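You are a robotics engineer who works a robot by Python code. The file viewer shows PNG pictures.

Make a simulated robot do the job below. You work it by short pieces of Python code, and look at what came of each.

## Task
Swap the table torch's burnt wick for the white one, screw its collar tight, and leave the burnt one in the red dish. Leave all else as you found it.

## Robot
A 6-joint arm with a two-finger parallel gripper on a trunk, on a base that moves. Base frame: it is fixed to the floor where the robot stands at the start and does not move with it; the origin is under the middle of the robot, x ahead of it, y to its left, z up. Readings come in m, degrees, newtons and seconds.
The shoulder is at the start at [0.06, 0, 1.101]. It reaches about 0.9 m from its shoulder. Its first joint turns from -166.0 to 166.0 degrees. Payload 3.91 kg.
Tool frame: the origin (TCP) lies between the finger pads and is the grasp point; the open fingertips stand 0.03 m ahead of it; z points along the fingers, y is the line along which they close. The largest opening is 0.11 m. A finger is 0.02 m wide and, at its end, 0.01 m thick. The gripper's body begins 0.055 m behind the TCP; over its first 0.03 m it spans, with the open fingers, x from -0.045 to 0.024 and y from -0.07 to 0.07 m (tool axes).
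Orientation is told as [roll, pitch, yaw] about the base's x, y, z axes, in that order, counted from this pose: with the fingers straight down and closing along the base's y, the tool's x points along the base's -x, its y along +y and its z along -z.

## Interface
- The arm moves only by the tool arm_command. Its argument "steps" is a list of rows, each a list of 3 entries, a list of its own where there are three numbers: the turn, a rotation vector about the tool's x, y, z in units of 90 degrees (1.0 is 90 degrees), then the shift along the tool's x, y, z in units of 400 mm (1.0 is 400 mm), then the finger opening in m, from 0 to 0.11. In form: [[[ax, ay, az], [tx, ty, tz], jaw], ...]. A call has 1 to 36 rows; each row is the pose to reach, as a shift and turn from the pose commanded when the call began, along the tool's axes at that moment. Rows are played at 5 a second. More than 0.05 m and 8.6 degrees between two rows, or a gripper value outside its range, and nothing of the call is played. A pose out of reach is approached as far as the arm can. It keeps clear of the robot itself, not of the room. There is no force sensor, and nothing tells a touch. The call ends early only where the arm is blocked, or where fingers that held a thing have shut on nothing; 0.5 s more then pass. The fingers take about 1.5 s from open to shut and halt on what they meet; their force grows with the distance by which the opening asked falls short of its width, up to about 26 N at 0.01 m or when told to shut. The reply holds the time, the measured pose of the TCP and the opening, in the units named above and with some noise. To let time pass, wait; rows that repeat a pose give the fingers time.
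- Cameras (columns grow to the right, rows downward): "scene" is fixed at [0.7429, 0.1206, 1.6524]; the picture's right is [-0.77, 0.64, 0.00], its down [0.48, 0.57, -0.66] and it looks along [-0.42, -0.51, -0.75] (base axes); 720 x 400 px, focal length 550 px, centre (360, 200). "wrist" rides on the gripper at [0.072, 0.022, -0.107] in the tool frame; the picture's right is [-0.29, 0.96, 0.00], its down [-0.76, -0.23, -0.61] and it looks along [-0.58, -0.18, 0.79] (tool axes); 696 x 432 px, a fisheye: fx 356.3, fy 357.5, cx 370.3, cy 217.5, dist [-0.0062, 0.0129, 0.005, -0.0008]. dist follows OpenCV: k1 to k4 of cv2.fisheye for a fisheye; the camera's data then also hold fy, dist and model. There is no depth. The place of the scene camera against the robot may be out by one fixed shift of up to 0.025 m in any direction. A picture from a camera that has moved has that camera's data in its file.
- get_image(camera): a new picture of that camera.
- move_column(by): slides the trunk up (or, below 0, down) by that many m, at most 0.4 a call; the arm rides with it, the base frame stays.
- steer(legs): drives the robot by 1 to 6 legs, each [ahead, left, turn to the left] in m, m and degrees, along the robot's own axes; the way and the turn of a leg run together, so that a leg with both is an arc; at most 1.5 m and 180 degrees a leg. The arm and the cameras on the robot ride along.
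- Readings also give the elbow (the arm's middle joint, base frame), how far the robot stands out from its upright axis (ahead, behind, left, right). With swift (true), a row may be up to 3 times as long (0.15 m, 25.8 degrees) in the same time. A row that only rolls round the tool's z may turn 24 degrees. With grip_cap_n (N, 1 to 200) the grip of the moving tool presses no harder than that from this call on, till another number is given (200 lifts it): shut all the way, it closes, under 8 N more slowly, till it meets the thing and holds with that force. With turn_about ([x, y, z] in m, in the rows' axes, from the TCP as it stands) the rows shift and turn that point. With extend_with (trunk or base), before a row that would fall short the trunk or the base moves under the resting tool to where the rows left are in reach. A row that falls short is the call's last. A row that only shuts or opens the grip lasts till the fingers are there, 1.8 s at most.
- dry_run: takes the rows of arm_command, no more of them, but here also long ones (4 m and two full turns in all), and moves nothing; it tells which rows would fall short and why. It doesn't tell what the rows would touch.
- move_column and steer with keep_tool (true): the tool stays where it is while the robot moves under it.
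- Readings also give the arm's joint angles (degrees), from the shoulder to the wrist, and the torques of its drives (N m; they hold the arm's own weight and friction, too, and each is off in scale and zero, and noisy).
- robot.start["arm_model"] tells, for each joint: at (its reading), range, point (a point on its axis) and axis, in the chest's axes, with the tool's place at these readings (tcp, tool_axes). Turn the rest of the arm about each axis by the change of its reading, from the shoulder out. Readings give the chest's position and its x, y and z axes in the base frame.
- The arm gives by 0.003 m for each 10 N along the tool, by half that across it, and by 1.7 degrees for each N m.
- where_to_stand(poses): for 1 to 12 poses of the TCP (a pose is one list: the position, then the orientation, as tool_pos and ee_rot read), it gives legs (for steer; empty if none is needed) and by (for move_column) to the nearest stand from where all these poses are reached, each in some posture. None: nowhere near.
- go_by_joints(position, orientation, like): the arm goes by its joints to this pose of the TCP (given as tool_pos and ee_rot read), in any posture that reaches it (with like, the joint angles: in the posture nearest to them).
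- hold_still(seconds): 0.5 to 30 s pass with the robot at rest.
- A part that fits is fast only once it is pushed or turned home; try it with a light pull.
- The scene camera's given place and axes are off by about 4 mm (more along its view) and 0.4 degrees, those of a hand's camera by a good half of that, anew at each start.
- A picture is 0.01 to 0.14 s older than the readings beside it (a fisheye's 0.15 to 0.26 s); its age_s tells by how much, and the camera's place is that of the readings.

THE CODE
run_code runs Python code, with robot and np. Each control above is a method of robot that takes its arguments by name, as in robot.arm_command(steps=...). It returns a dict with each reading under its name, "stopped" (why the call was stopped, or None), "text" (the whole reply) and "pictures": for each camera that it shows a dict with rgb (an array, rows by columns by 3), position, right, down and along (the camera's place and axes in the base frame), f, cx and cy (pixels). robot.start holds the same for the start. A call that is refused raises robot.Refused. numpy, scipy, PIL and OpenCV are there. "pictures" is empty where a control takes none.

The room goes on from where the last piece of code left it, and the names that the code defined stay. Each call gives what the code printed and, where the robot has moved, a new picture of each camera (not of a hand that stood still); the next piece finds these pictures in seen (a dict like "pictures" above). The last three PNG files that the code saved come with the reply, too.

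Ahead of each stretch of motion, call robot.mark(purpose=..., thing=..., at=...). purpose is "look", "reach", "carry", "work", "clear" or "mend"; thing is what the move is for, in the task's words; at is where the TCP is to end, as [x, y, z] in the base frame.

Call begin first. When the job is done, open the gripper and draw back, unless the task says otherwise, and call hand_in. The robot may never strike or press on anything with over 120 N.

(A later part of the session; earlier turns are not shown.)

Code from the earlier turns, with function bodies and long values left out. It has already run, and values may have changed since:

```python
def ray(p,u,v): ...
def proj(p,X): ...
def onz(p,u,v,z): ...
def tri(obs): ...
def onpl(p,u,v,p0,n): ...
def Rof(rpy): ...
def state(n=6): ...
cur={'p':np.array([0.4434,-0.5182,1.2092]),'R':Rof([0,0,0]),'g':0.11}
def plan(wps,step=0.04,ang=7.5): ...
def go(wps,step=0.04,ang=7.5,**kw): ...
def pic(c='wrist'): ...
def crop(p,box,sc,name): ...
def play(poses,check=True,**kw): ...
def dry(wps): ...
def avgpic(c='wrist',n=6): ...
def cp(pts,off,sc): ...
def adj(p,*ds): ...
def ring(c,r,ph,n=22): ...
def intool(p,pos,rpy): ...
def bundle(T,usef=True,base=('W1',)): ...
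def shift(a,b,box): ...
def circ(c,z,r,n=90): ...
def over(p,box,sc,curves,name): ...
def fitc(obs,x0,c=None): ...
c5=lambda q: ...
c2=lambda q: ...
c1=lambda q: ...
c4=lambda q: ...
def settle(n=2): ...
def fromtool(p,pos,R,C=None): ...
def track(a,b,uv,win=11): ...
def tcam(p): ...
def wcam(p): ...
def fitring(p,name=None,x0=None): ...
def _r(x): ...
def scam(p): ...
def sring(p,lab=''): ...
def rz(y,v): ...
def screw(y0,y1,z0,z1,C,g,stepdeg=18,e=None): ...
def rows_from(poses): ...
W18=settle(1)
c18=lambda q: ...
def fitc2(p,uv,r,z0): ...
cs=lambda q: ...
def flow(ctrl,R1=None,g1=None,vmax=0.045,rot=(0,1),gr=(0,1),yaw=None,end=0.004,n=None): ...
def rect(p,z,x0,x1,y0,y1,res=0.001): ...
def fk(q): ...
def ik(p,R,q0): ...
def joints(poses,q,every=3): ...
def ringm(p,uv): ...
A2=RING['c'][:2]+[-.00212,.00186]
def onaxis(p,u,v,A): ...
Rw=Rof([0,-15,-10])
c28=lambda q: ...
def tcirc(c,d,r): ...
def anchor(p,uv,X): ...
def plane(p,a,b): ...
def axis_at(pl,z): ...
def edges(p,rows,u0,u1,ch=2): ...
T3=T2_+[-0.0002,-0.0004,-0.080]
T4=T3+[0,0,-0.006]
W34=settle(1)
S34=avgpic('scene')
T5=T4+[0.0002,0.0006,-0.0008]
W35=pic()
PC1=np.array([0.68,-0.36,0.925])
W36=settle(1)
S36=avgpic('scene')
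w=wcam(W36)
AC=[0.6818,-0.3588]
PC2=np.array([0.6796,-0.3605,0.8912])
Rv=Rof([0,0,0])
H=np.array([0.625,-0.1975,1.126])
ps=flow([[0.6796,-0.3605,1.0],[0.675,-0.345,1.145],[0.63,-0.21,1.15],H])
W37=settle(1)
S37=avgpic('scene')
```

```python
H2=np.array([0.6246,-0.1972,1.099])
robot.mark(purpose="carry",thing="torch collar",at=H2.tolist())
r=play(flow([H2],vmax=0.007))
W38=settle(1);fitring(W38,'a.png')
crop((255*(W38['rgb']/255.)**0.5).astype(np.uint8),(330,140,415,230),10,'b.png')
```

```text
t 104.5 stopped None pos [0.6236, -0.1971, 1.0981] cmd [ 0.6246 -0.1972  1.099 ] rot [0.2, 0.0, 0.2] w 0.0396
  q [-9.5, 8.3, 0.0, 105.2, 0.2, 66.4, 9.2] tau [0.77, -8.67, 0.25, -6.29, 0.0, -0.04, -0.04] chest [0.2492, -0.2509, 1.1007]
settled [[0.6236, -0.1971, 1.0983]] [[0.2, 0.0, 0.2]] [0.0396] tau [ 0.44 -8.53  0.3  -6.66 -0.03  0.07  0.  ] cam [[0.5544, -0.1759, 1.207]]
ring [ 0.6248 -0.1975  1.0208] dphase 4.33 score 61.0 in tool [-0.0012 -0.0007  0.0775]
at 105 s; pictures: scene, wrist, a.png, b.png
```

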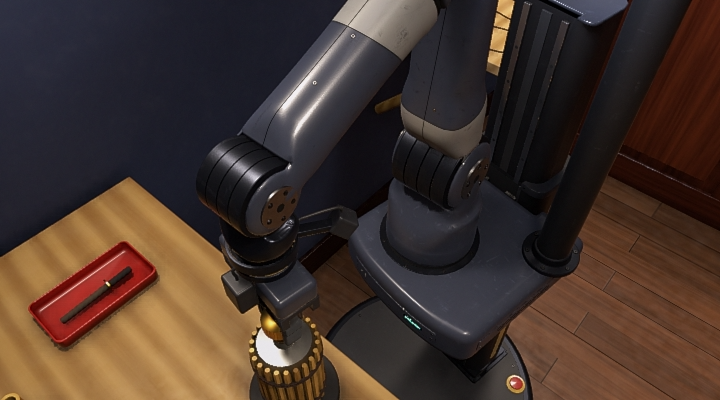

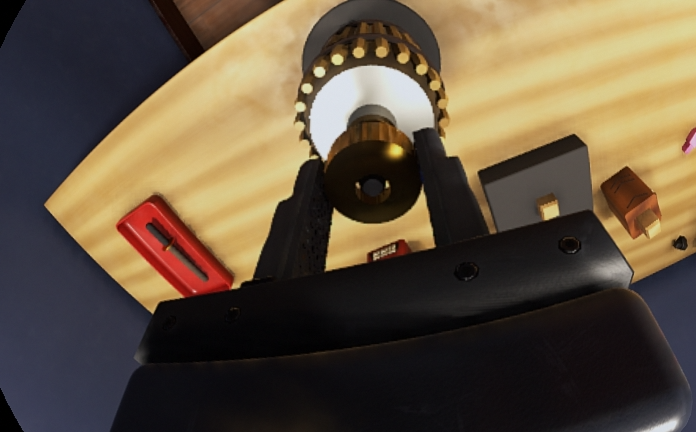

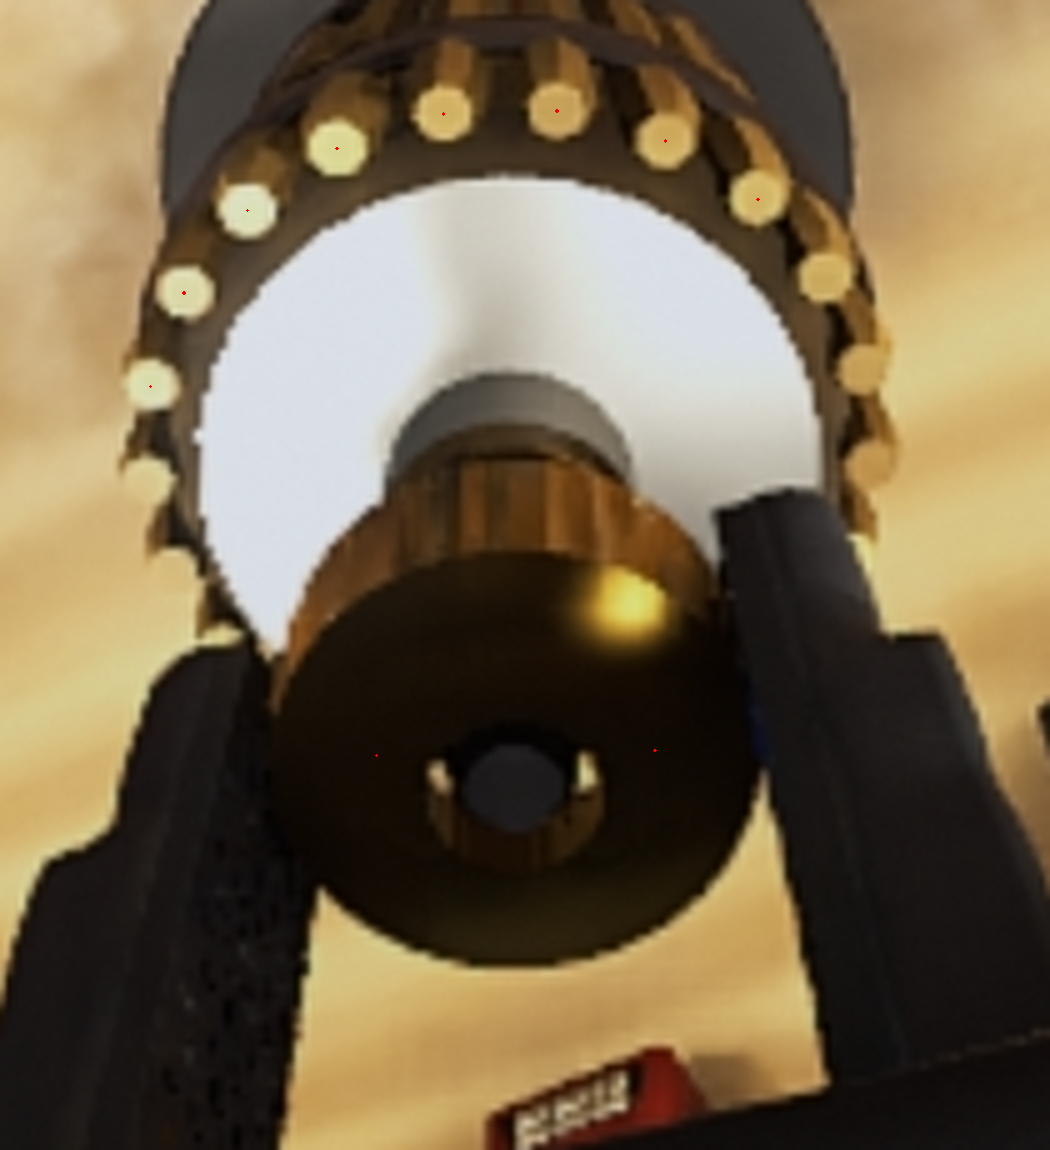

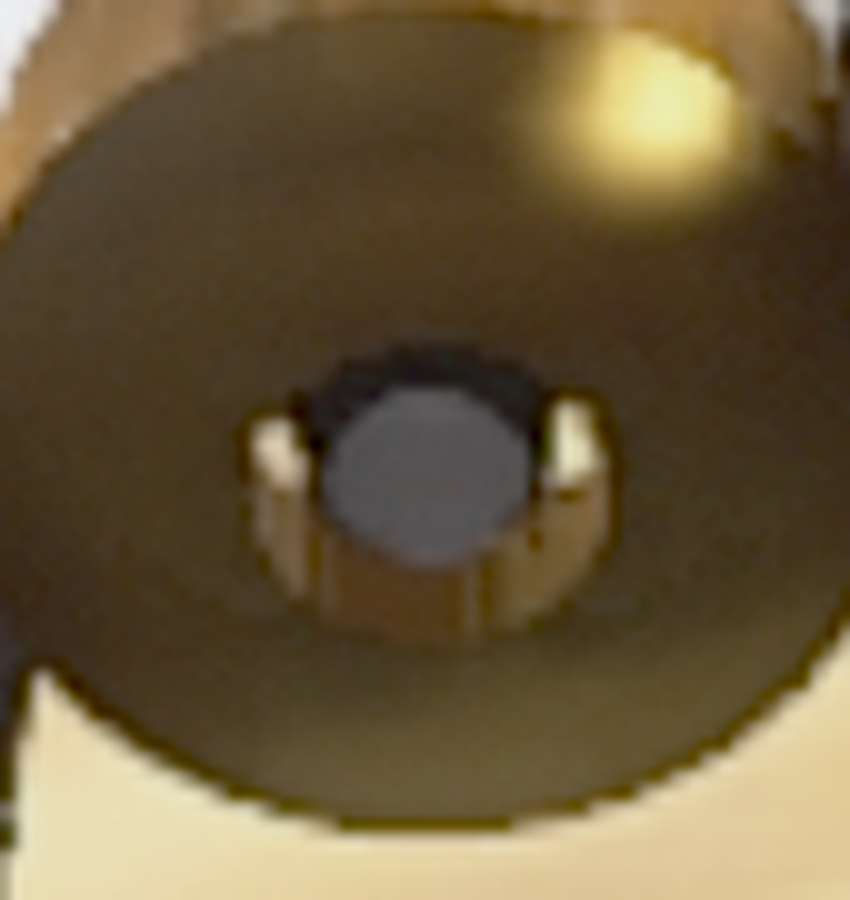

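```python
H3=np.array([0.6244,-0.1973,1.0685])
robot.mark(purpose="carry",thing="torch collar",at=H3.tolist())
r=play(flow([H3],vmax=0.007))
W39=settle(1);S39=avgpic('scene');fitring(W39,'a.png');sring(S39);crop(S39,(220,270,350,400),7,'b.png')
```

```text
t 106.7 stopped None pos [0.6248, -0.1961, 1.0697] cmd [ 0.6244 -0.1973  1.0685] rot [0.2, 0.2, 0.2] w 0.0396
  q [-9.5, 11.0, 0.0, 108.1, 0.3, 61.1, 9.2] tau [0.47, -7.93, 0.34, -5.93, -0.22, -0.76, 0.03] chest [0.2484, -0.2507, 1.1011]
settled [[0.6248, -0.1961, 1.0697]] [[0.2, 0.2, 0.2]] [0.0396] tau [ 0.54 -7.64  0.33 -6.1  -0.26 -0.71  0.04] cam [[0.5522, -0.1772, 1.1776]]
ring [ 0.6271 -0.1965  1.022 ] dphase 4.29 score 59.0 in tool [-0.0025 -0.0006  0.0477]
 scene ring shift mm, deg [-1.98  1.77  4.19] score 73.0
at 107 s; pictures: scene, wrist, a.png, b.png
```

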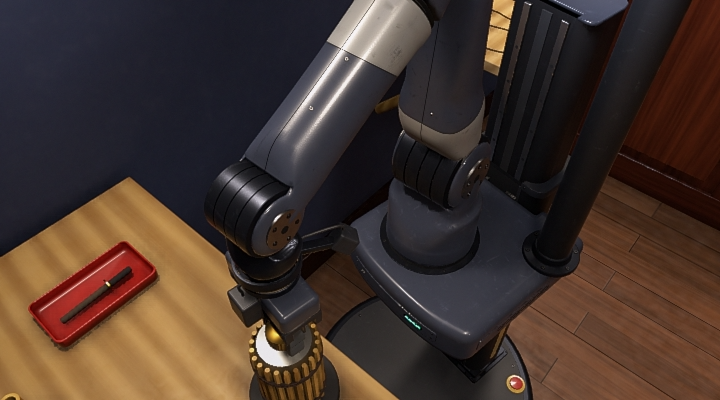

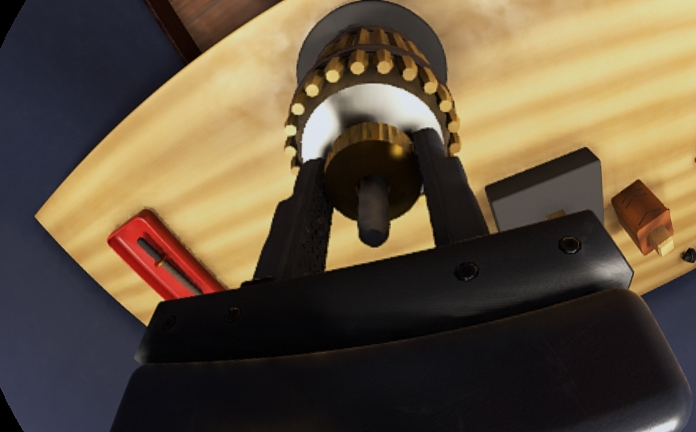

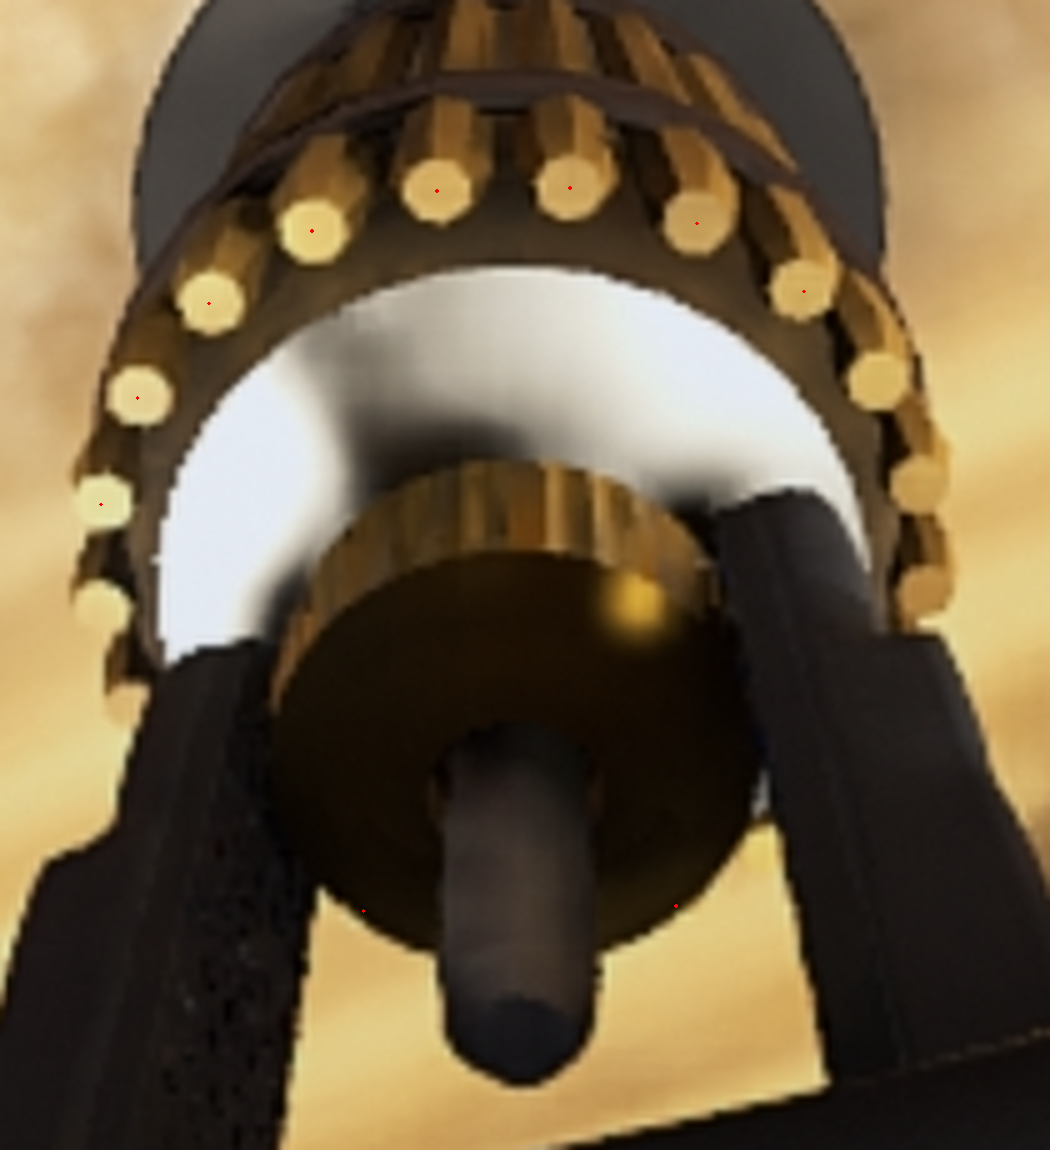

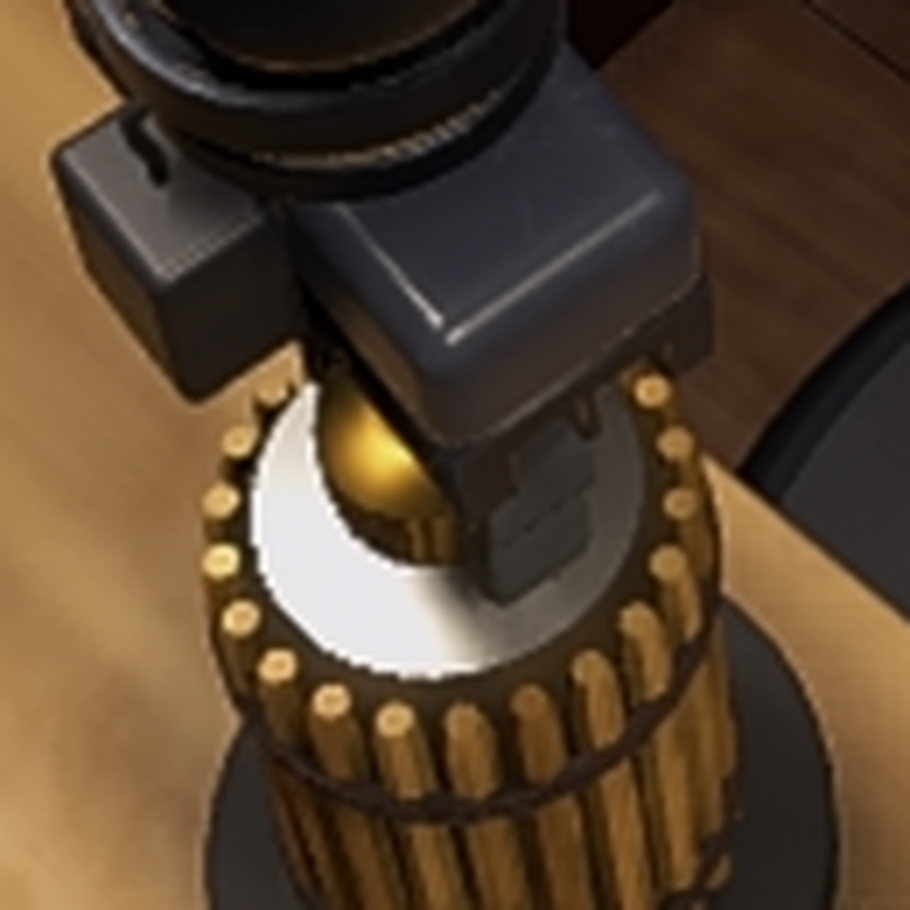

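```python
C=np.array([0.6241,-0.1969])
ps=screw(0,-155,1.0685,1.0675,C,0.0)
robot.mark(purpose="work",thing="torch collar",at=ps[-1][0].tolist())
r=play(ps)
W40=settle(1);S40=avgpic('scene');fitring(W40,'a.png');sring(S40);crop(S40,(220,270,350,400),7,'b.png')
```

```text
t 109.4 stopped None pos [0.6249, -0.1961, 1.0693] cmd [ 0.624  -0.1966  1.0675] rot [0.0, 0.3, -154.6] w 0.0396
  q [-9.7, 11.0, 0.0, 108.2, 0.1, 60.5, 164.2] tau [-0.29, -7.07, 0.29, -4.89, 0.34, 0.32, 0.03] chest [0.2502, -0.2517, 1.1004]
settled [[0.6249, -0.1961, 1.0693]] [[0.0, 0.3, -154.6]] [0.0396] tau [ 0.11 -7.56  0.34 -4.58  0.28  0.38  0.03] cam [[0.6997, -0.1865, 1.1763]]
ring [ 0.6225 -0.1969  1.0219] dphase 4.49 score 60.8 in tool [-0.0027 -0.0004  0.0474]
 scene ring shift mm, deg [-1.98  1.78  4.2 ] score 74.5
at 110 s; pictures: scene, wrist, a.png, b.png
```

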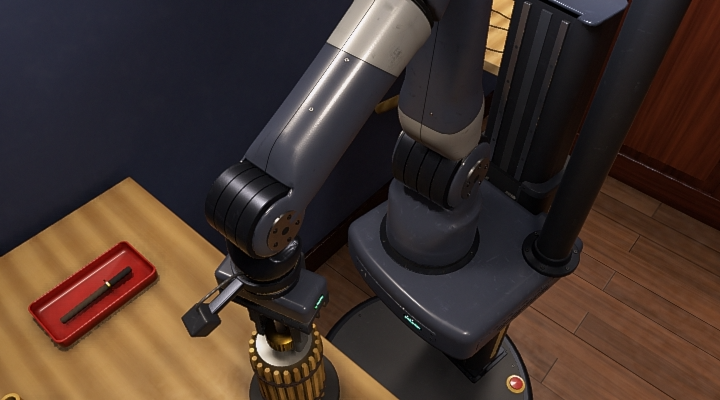

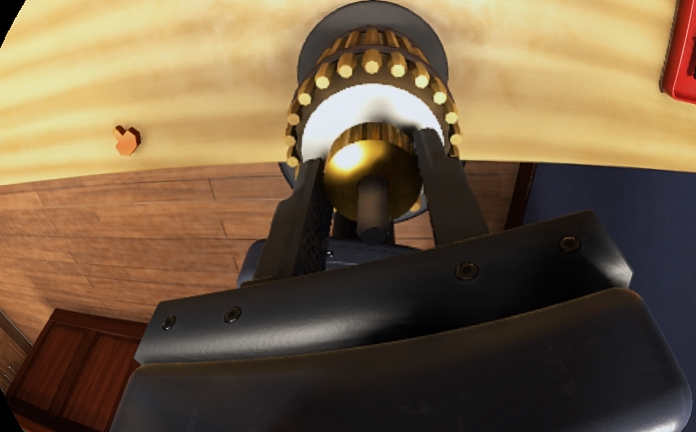

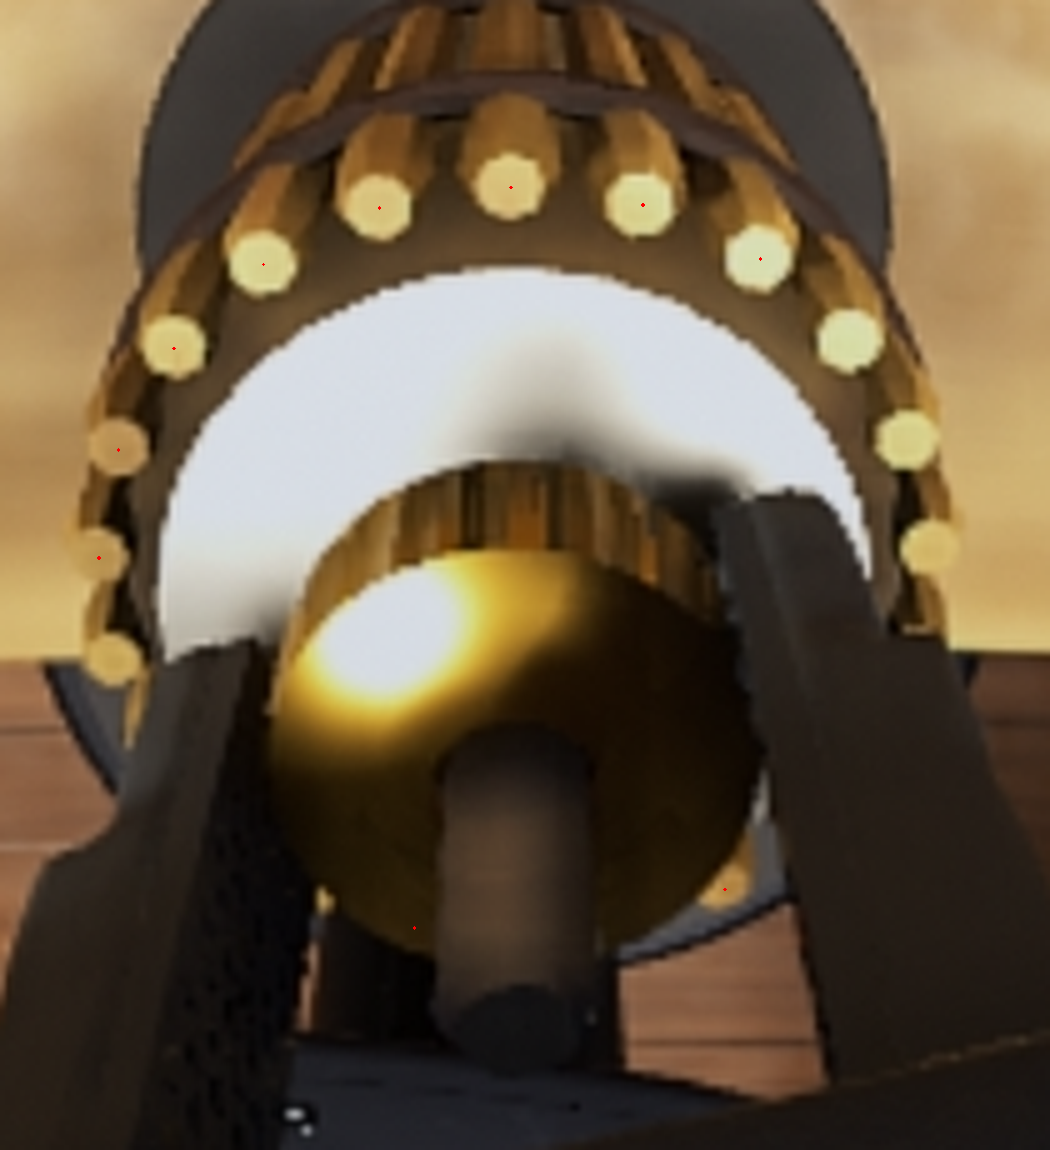

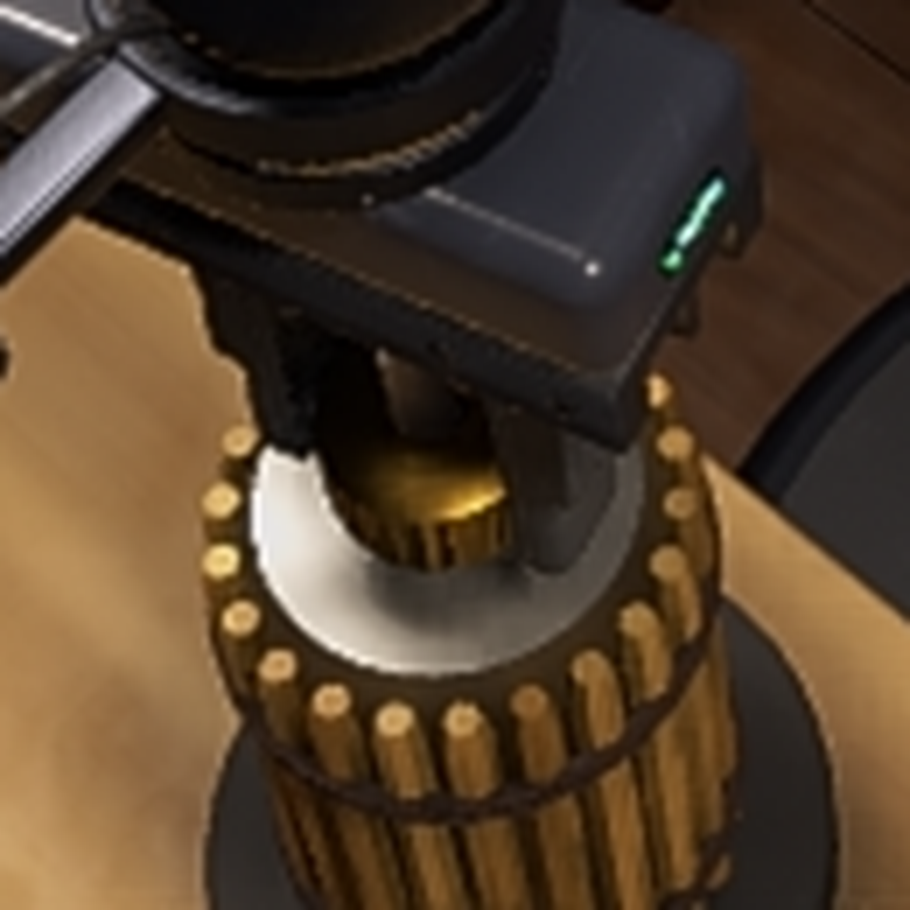

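```python
C=np.array([0.6241,-0.1971])
ps=[(cur['p'],cur['R'],0.052)]+screw(-155,176,1.0675,1.068,C,0.052,stepdeg=23)
robot.mark(purpose="reach",thing="torch collar",at=ps[-1][0].tolist())
r=play(ps)
W41=settle(1);fitring(W41,'c.png')
ps=[(cur['p'],cur['R'],0.0)]+screw(176,-155,1.068,1.0656,C,0.0)
robot.mark(purpose="work",thing="torch collar",at=ps[-1][0].tolist())
r=play(ps)
W42=settle(1);S42=avgpic('scene');fitring(W42,'a.png');sring(S42);crop(S42,(220,270,350,400),7,'b.png')
```

```text
t 114.1 stopped None pos [0.626, -0.1959, 1.0674] cmd [ 0.6241 -0.1968  1.068 ] rot [-0.2, 0.1, 176.1] w 0.0516
  q [-9.6, 11.1, 0.0, 108.3, 0.2, 60.5, -166.6] tau [0.08, -8.79, 0.33, -5.89, -0.09, 0.09, 0.0] chest [0.25, -0.2517, 1.1004]
settled [[0.6244, -0.1969, 1.0683]] [[-0.1, 0.1, 176.1]] [0.0516] tau [ 0.57 -8.83  0.3  -6.01 -0.02  0.03  0.02] cam [[0.6958, -0.2253, 1.1755]]
ring [ 0.6224 -0.1966  1.0219] dphase 4.55 score 63.3 in tool [-0.0021 -0.0001  0.0464]
t 119.5 stopped None pos [0.6246, -0.1973, 1.0657] cmd [ 0.624  -0.1968  1.0656] rot [0.0, 0.0, -154.9] w 0.0404
  q [-9.8, 11.3, 0.0, 108.4, 0.0, 60.3, 164.7] tau [-0.15, -8.27, 0.38, -6.21, 0.21, -0.04, 0.04] chest [0.25, -0.2519, 1.1004]
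settled [[0.6246, -0.1973, 1.0657]] [[0.0, 0.0, -154.9]] [0.0404] tau [-0.02 -8.57  0.27 -6.24  0.3  -0.21 -0.08] cam [[0.6992, -0.1874, 1.1738]]
ring [ 0.6229 -0.1976  1.021 ] dphase 4.45 score 68.0 in tool [-0.0016 -0.0004  0.0447]
 scene ring shift mm, deg [-1.98  1.78  4.2 ] score 73.7
at 120 s; pictures: scene, wrist, c.png, a.png, b.png
```

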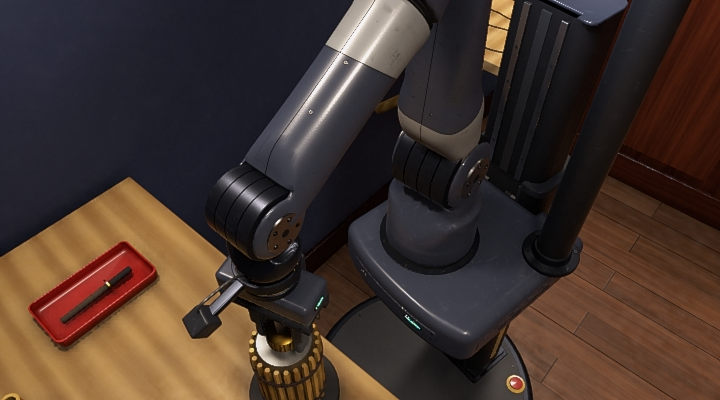

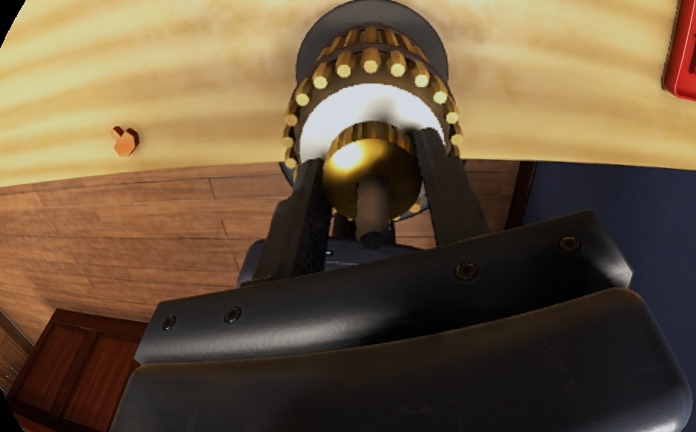

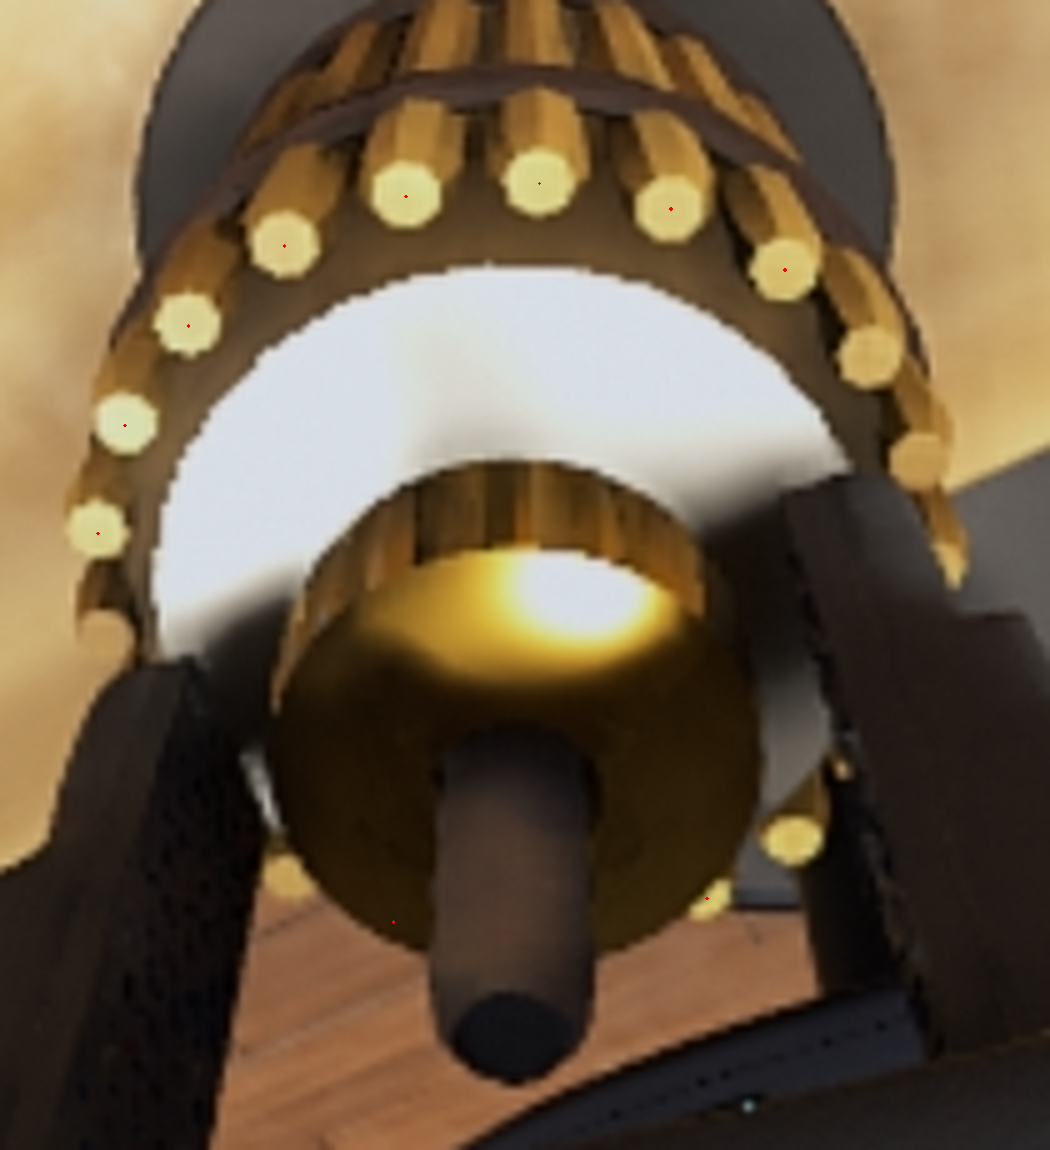

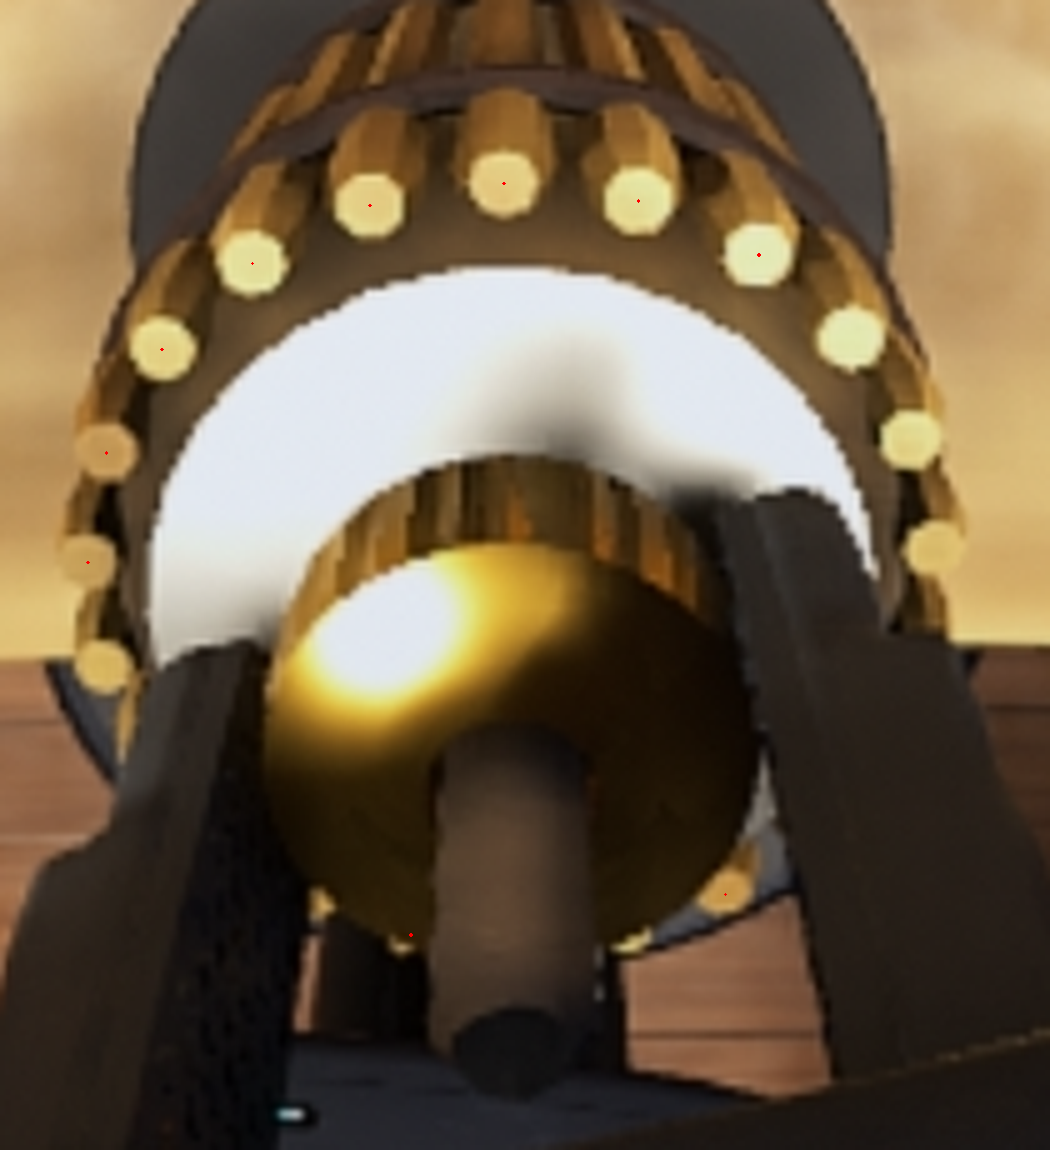

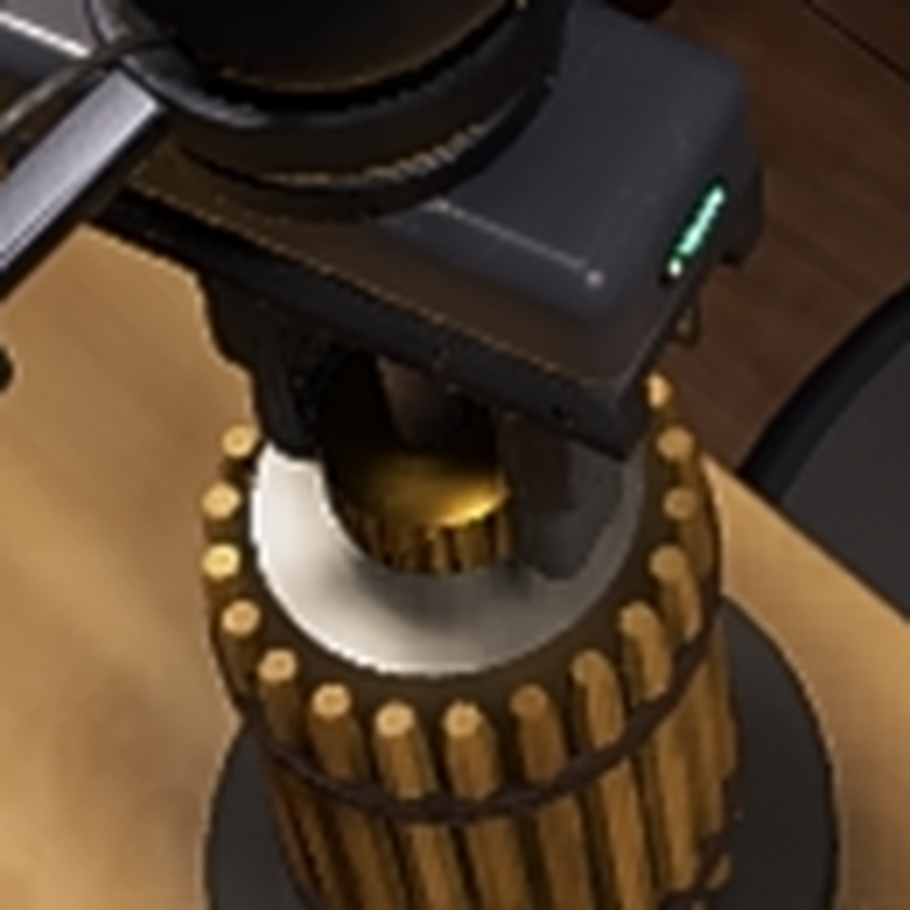

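```python
C=np.array([0.6240,-0.1972])
ps=[(cur['p'],cur['R'],0.052)]+screw(-155,176,1.0656,1.066,C,0.052,stepdeg=23)
robot.mark(purpose="reach",thing="torch collar",at=ps[-1][0].tolist())
r=play(ps)
ps=[(cur['p'],cur['R'],0.0)]+screw(176,-155,1.066,1.0637,C,0.0)
robot.mark(purpose="work",thing="torch collar",at=ps[-1][0].tolist())
r=play(ps)
W43=settle(1);S43=avgpic('scene');fitring(W43,'a.png');sring(S43);crop(S43,(220,270,350,400),7,'b.png')
```

```text
t 123.9 stopped None pos [0.6244, -0.1971, 1.0655] cmd [ 0.624  -0.1969  1.066 ] rot [-0.2, -0.1, 176.3] w 0.0524
  q [-9.6, 11.4, 0.0, 108.3, 0.3, 60.4, -166.8] tau [0.09, -8.59, 0.39, -6.27, -0.11, 0.13, 0.03] chest [0.2501, -0.2517, 1.1004]
t 128.5 stopped None pos [0.625, -0.1972, 1.0642] cmd [ 0.6239 -0.1969  1.0637] rot [-0.1, -0.1, -154.8] w 0.0398
  q [-9.7, 11.5, 0.0, 108.7, 0.0, 59.8, 164.5] tau [0.8, -8.21, 0.36, -5.07, -0.1, 0.34, 0.01] chest [0.2502, -0.2516, 1.1004]
settled [[0.625, -0.1972, 1.0642]] [[0.0, 0.1, -154.7]] [0.0398] tau [ 0.61 -8.36  0.28 -5.01 -0.18  0.33 -0.05] cam [[0.6991, -0.1861, 1.1699]]
ring [ 0.6233 -0.1974  1.0216] dphase 4.31 score 68.2 in tool [-0.0017 -0.0006  0.0426]
 scene ring shift mm, deg [-1.99  1.79  4.2 ] score 73.4
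at 129 s; pictures: scene, wrist, a.png, b.png
```

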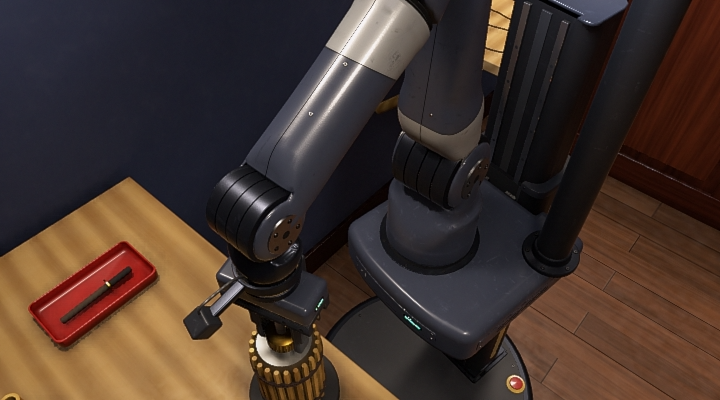

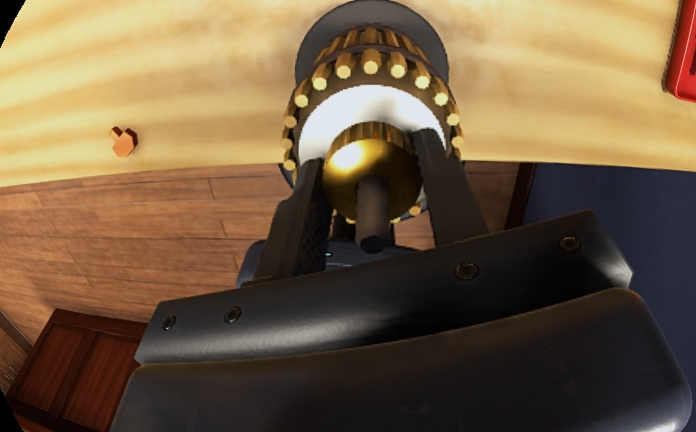

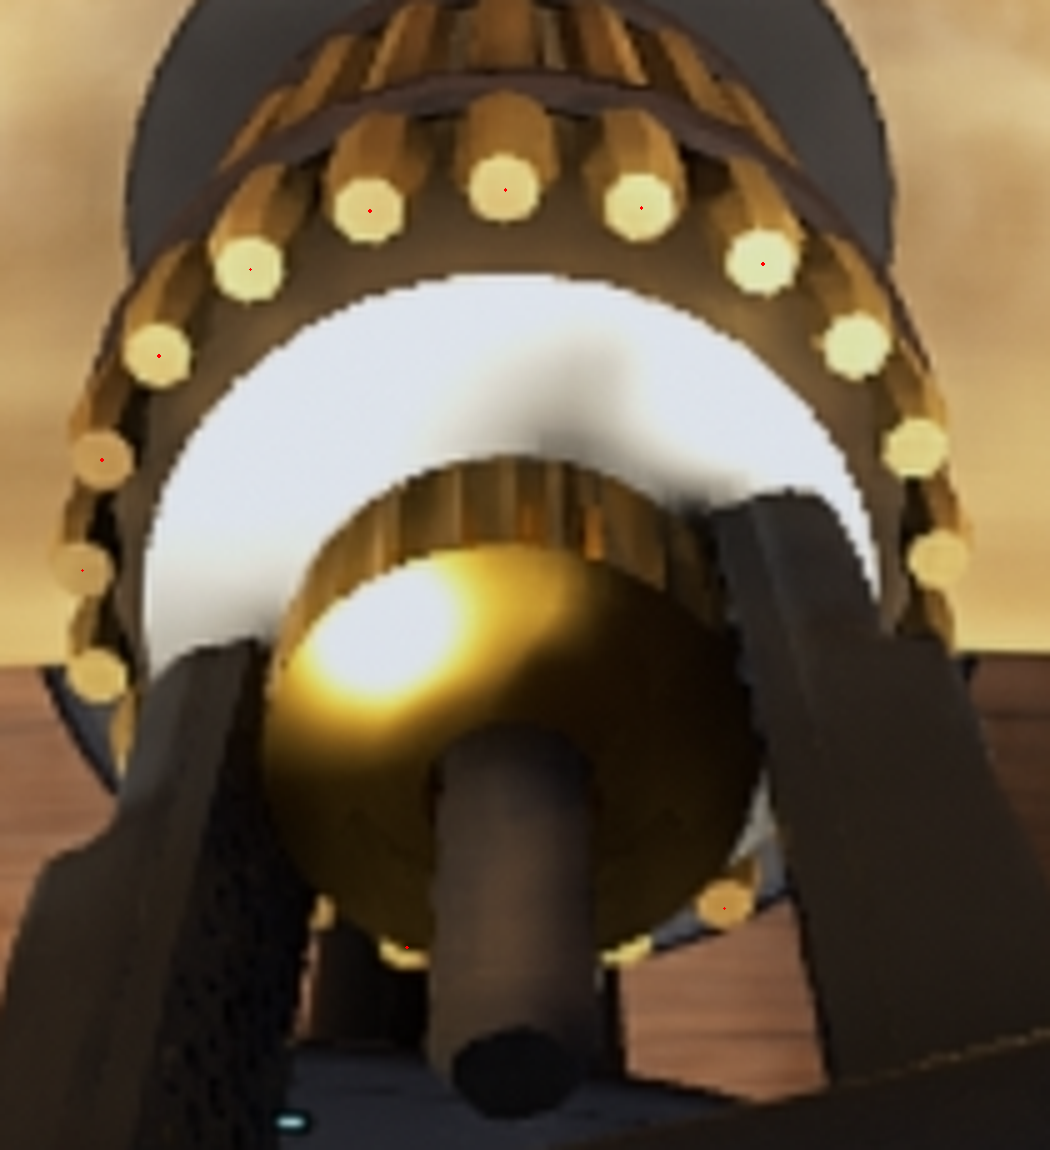

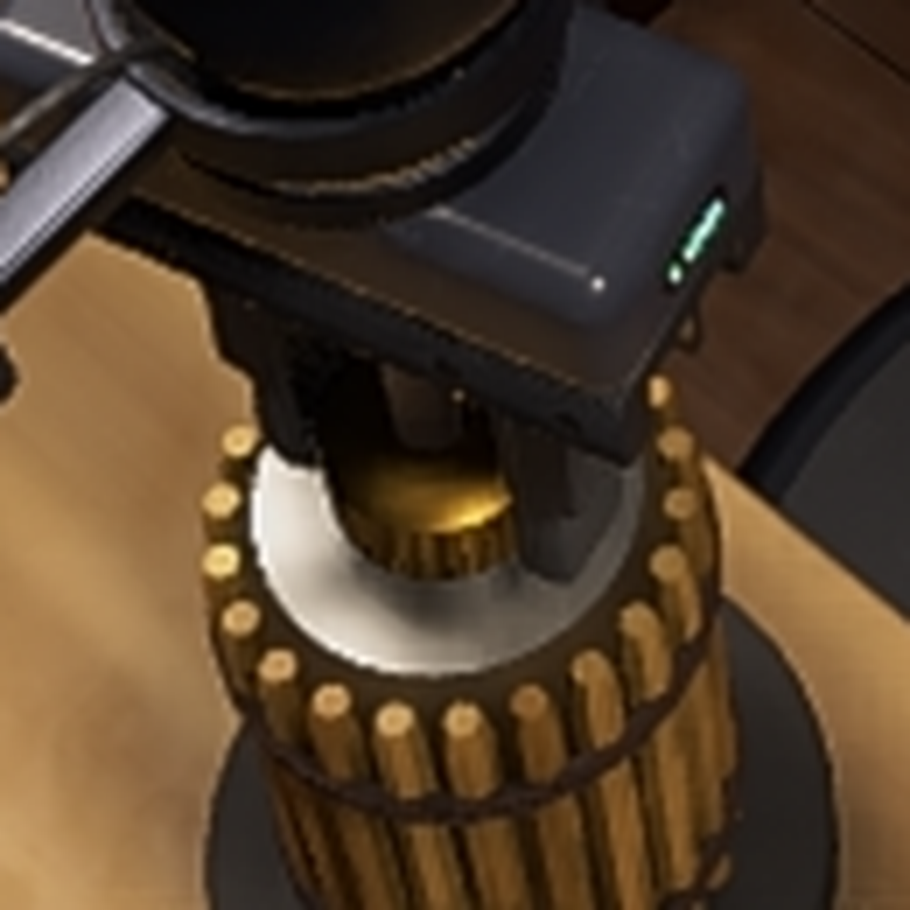

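```python
C=np.array([0.6241,-0.1972])
ps=[(cur['p'],cur['R'],0.052)]+screw(-155,176,1.0637,1.0642,C,0.052,stepdeg=23)
robot.mark(purpose="reach",thing="torch collar",at=ps[-1][0].tolist())
r=play(ps)
zf=lambda y:1.0642-0.0006-(176-y)/360*0.002
ps=[(cur['p'],cur['R'],0.0)]+screw(176,-15,1.0642,zf(-15),C,0.0)
robot.mark(purpose="work",thing="torch collar",at=[C[0],C[1],1.062])
r=play(ps);y=-15
while True:
    x=sring(avgpic('scene',3),str(y))
    if abs(x[2]-4.2)>0.8 or abs(r['joint torques'][6])>0.15 or y<=-150 or r['stopped']: break
    r=play(screw(y,y-15,zf(y),zf(y-15),C,0.0,stepdeg=8));y-=15
W44=settle(1);S44=avgpic('scene');fitring(W44,'a.png');sring(S44);crop(S44,(220,270,350,400),7,'b.png')
```

```text
t 132.9 stopped None pos [0.6249, -0.1963, 1.0637] cmd [ 0.6241 -0.1969  1.0642] rot [-0.1, -0.2, 176.3] w 0.0512
  q [-9.7, 11.7, 0.0, 108.4, 0.2, 60.1, -166.7] tau [0.7, -8.53, 0.19, -5.65, -0.06, -0.05, -0.01] chest [0.2502, -0.2517, 1.1004]
t 136.3 stopped None pos [0.6249, -0.1967, 1.0641] cmd [ 0.624  -0.1975  1.0625] rot [-0.1, 0.0, -15.0] w 0.0398
  q [-9.7, 11.6, 0.0, 108.6, 0.0, 59.8, 24.7] tau [1.37, -7.32, 0.32, -4.98, 0.01, 0.3, 0.04] chest [0.25, -0.2516, 1.1004]
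-15 scene ring shift mm, deg [-2.04  1.77  4.1 ] score 69.3
t 137.1 stopped None pos [0.6249, -0.1967, 1.064] cmd [ 0.624  -0.1975  1.0625] rot [-0.1, 0.0, -29.9] w 0.0398
  q [-9.7, 11.6, 0.0, 108.6, 0.0, 59.8, 39.7] tau [0.69, -7.59, 0.36, -4.64, -0.06, 0.17, 0.03] chest [0.2501, -0.2517, 1.1004]
-30 scene ring shift mm, deg [-2.05  1.76  4.1 ] score 68.9
t 137.8 stopped None pos [0.6248, -0.1967, 1.0639] cmd [ 0.6239 -0.1974  1.0624] rot [-0.1, 0.0, -44.9] w 0.0398
  q [-9.7, 11.7, 0.0, 108.6, 0.0, 59.8, 54.7] tau [0.67, -7.7, 0.24, -4.68, -0.07, 0.21, 0.03] chest [0.2501, -0.2517, 1.1004]
-45 scene ring shift mm, deg [-2.05  1.79  4.12] score 71.7
t 138.5 stopped None pos [0.6248, -0.1967, 1.0638] cmd [ 0.6238 -0.1974  1.0623] rot [-0.1, 0.1, -59.9] w 0.0398
  q [-9.7, 11.6, 0.0, 108.7, 0.1, 59.8, 69.6] tau [0.66, -8.4, 0.34, -5.04, -0.09, 0.3, 0.04] chest [0.2502, -0.2516, 1.1003]
-60 scene ring shift mm, deg [-2.05  1.77  4.13] score 68.0
t 139.2 stopped None pos [0.6248, -0.1967, 1.0638] cmd [ 0.6238 -0.1973  1.0622] rot [-0.1, 0.0, -75.1] w 0.0398
  q [-9.7, 11.7, 0.0, 108.7, 0.1, 59.7, 84.7] tau [0.7, -7.82, 0.28, -4.42, -0.11, 0.25, 0.0] chest [0.2501, -0.2516, 1.1004]
-75 scene ring shift mm, deg [-2.17  1.93  3.81] score 67.9
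t 139.9 stopped None pos [0.6248, -0.1967, 1.0637] cmd [ 0.6238 -0.1972  1.0621] rot [-0.1, 0.0, -89.8] w 0.0398
  q [-9.7, 11.7, 0.0, 108.7, 0.1, 59.7, 99.4] tau [0.85, -7.67, 0.33, -4.39, -0.05, 0.28, 0.08] chest [0.2501, -0.2516, 1.1004]
-90 scene ring shift mm, deg [-2.09  1.79  4.05] score 60.8
t 140.6 stopped None pos [0.6245, -0.1977, 1.063] cmd [ 0.6238 -0.1971  1.062 ] rot [0.1, 0.0, -104.9] w 0.0394
  q [-9.6, 11.7, 0.0, 108.7, 0.1, 59.6, 114.5] tau [0.71, -7.88, 0.26, -4.58, 0.05, 0.21, 0.11] chest [0.2501, -0.2517, 1.1004]
-105 scene ring shift mm, deg [-2.1   1.8   4.05] score 62.6
t 141.4 stopped None pos [0.6234, -0.1966, 1.0623] cmd [ 0.6238 -0.197   1.062 ] rot [0.0, -0.1, -119.0] w 0.0391
  q [-9.9, 11.7, 0.0, 108.7, -0.1, 59.6, 128.9] tau [1.29, -8.98, 0.29, -5.28, 0.32, 0.15, 0.48] chest [0.2501, -0.2517, 1.1003]
-120 scene ring shift mm, deg [-2.06  1.67  3.44] score 47.2
settled [[0.6234, -0.1966, 1.0623]] [[0.0, -0.1, -119.2]] [0.0391] tau [ 1.18 -8.42  0.3  -5.17  0.25  0.46  0.39] cam [[0.6792, -0.1449, 1.1703]]
ring [ 0.6218 -0.1984  1.0209] dphase 3.32 score 65.1 in tool [-0.0023 -0.0006  0.0414]
 scene ring shift mm, deg [-2.07  1.68  3.44] score 47.1
at 142 s; pictures: scene, wrist, a.png, b.png
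```

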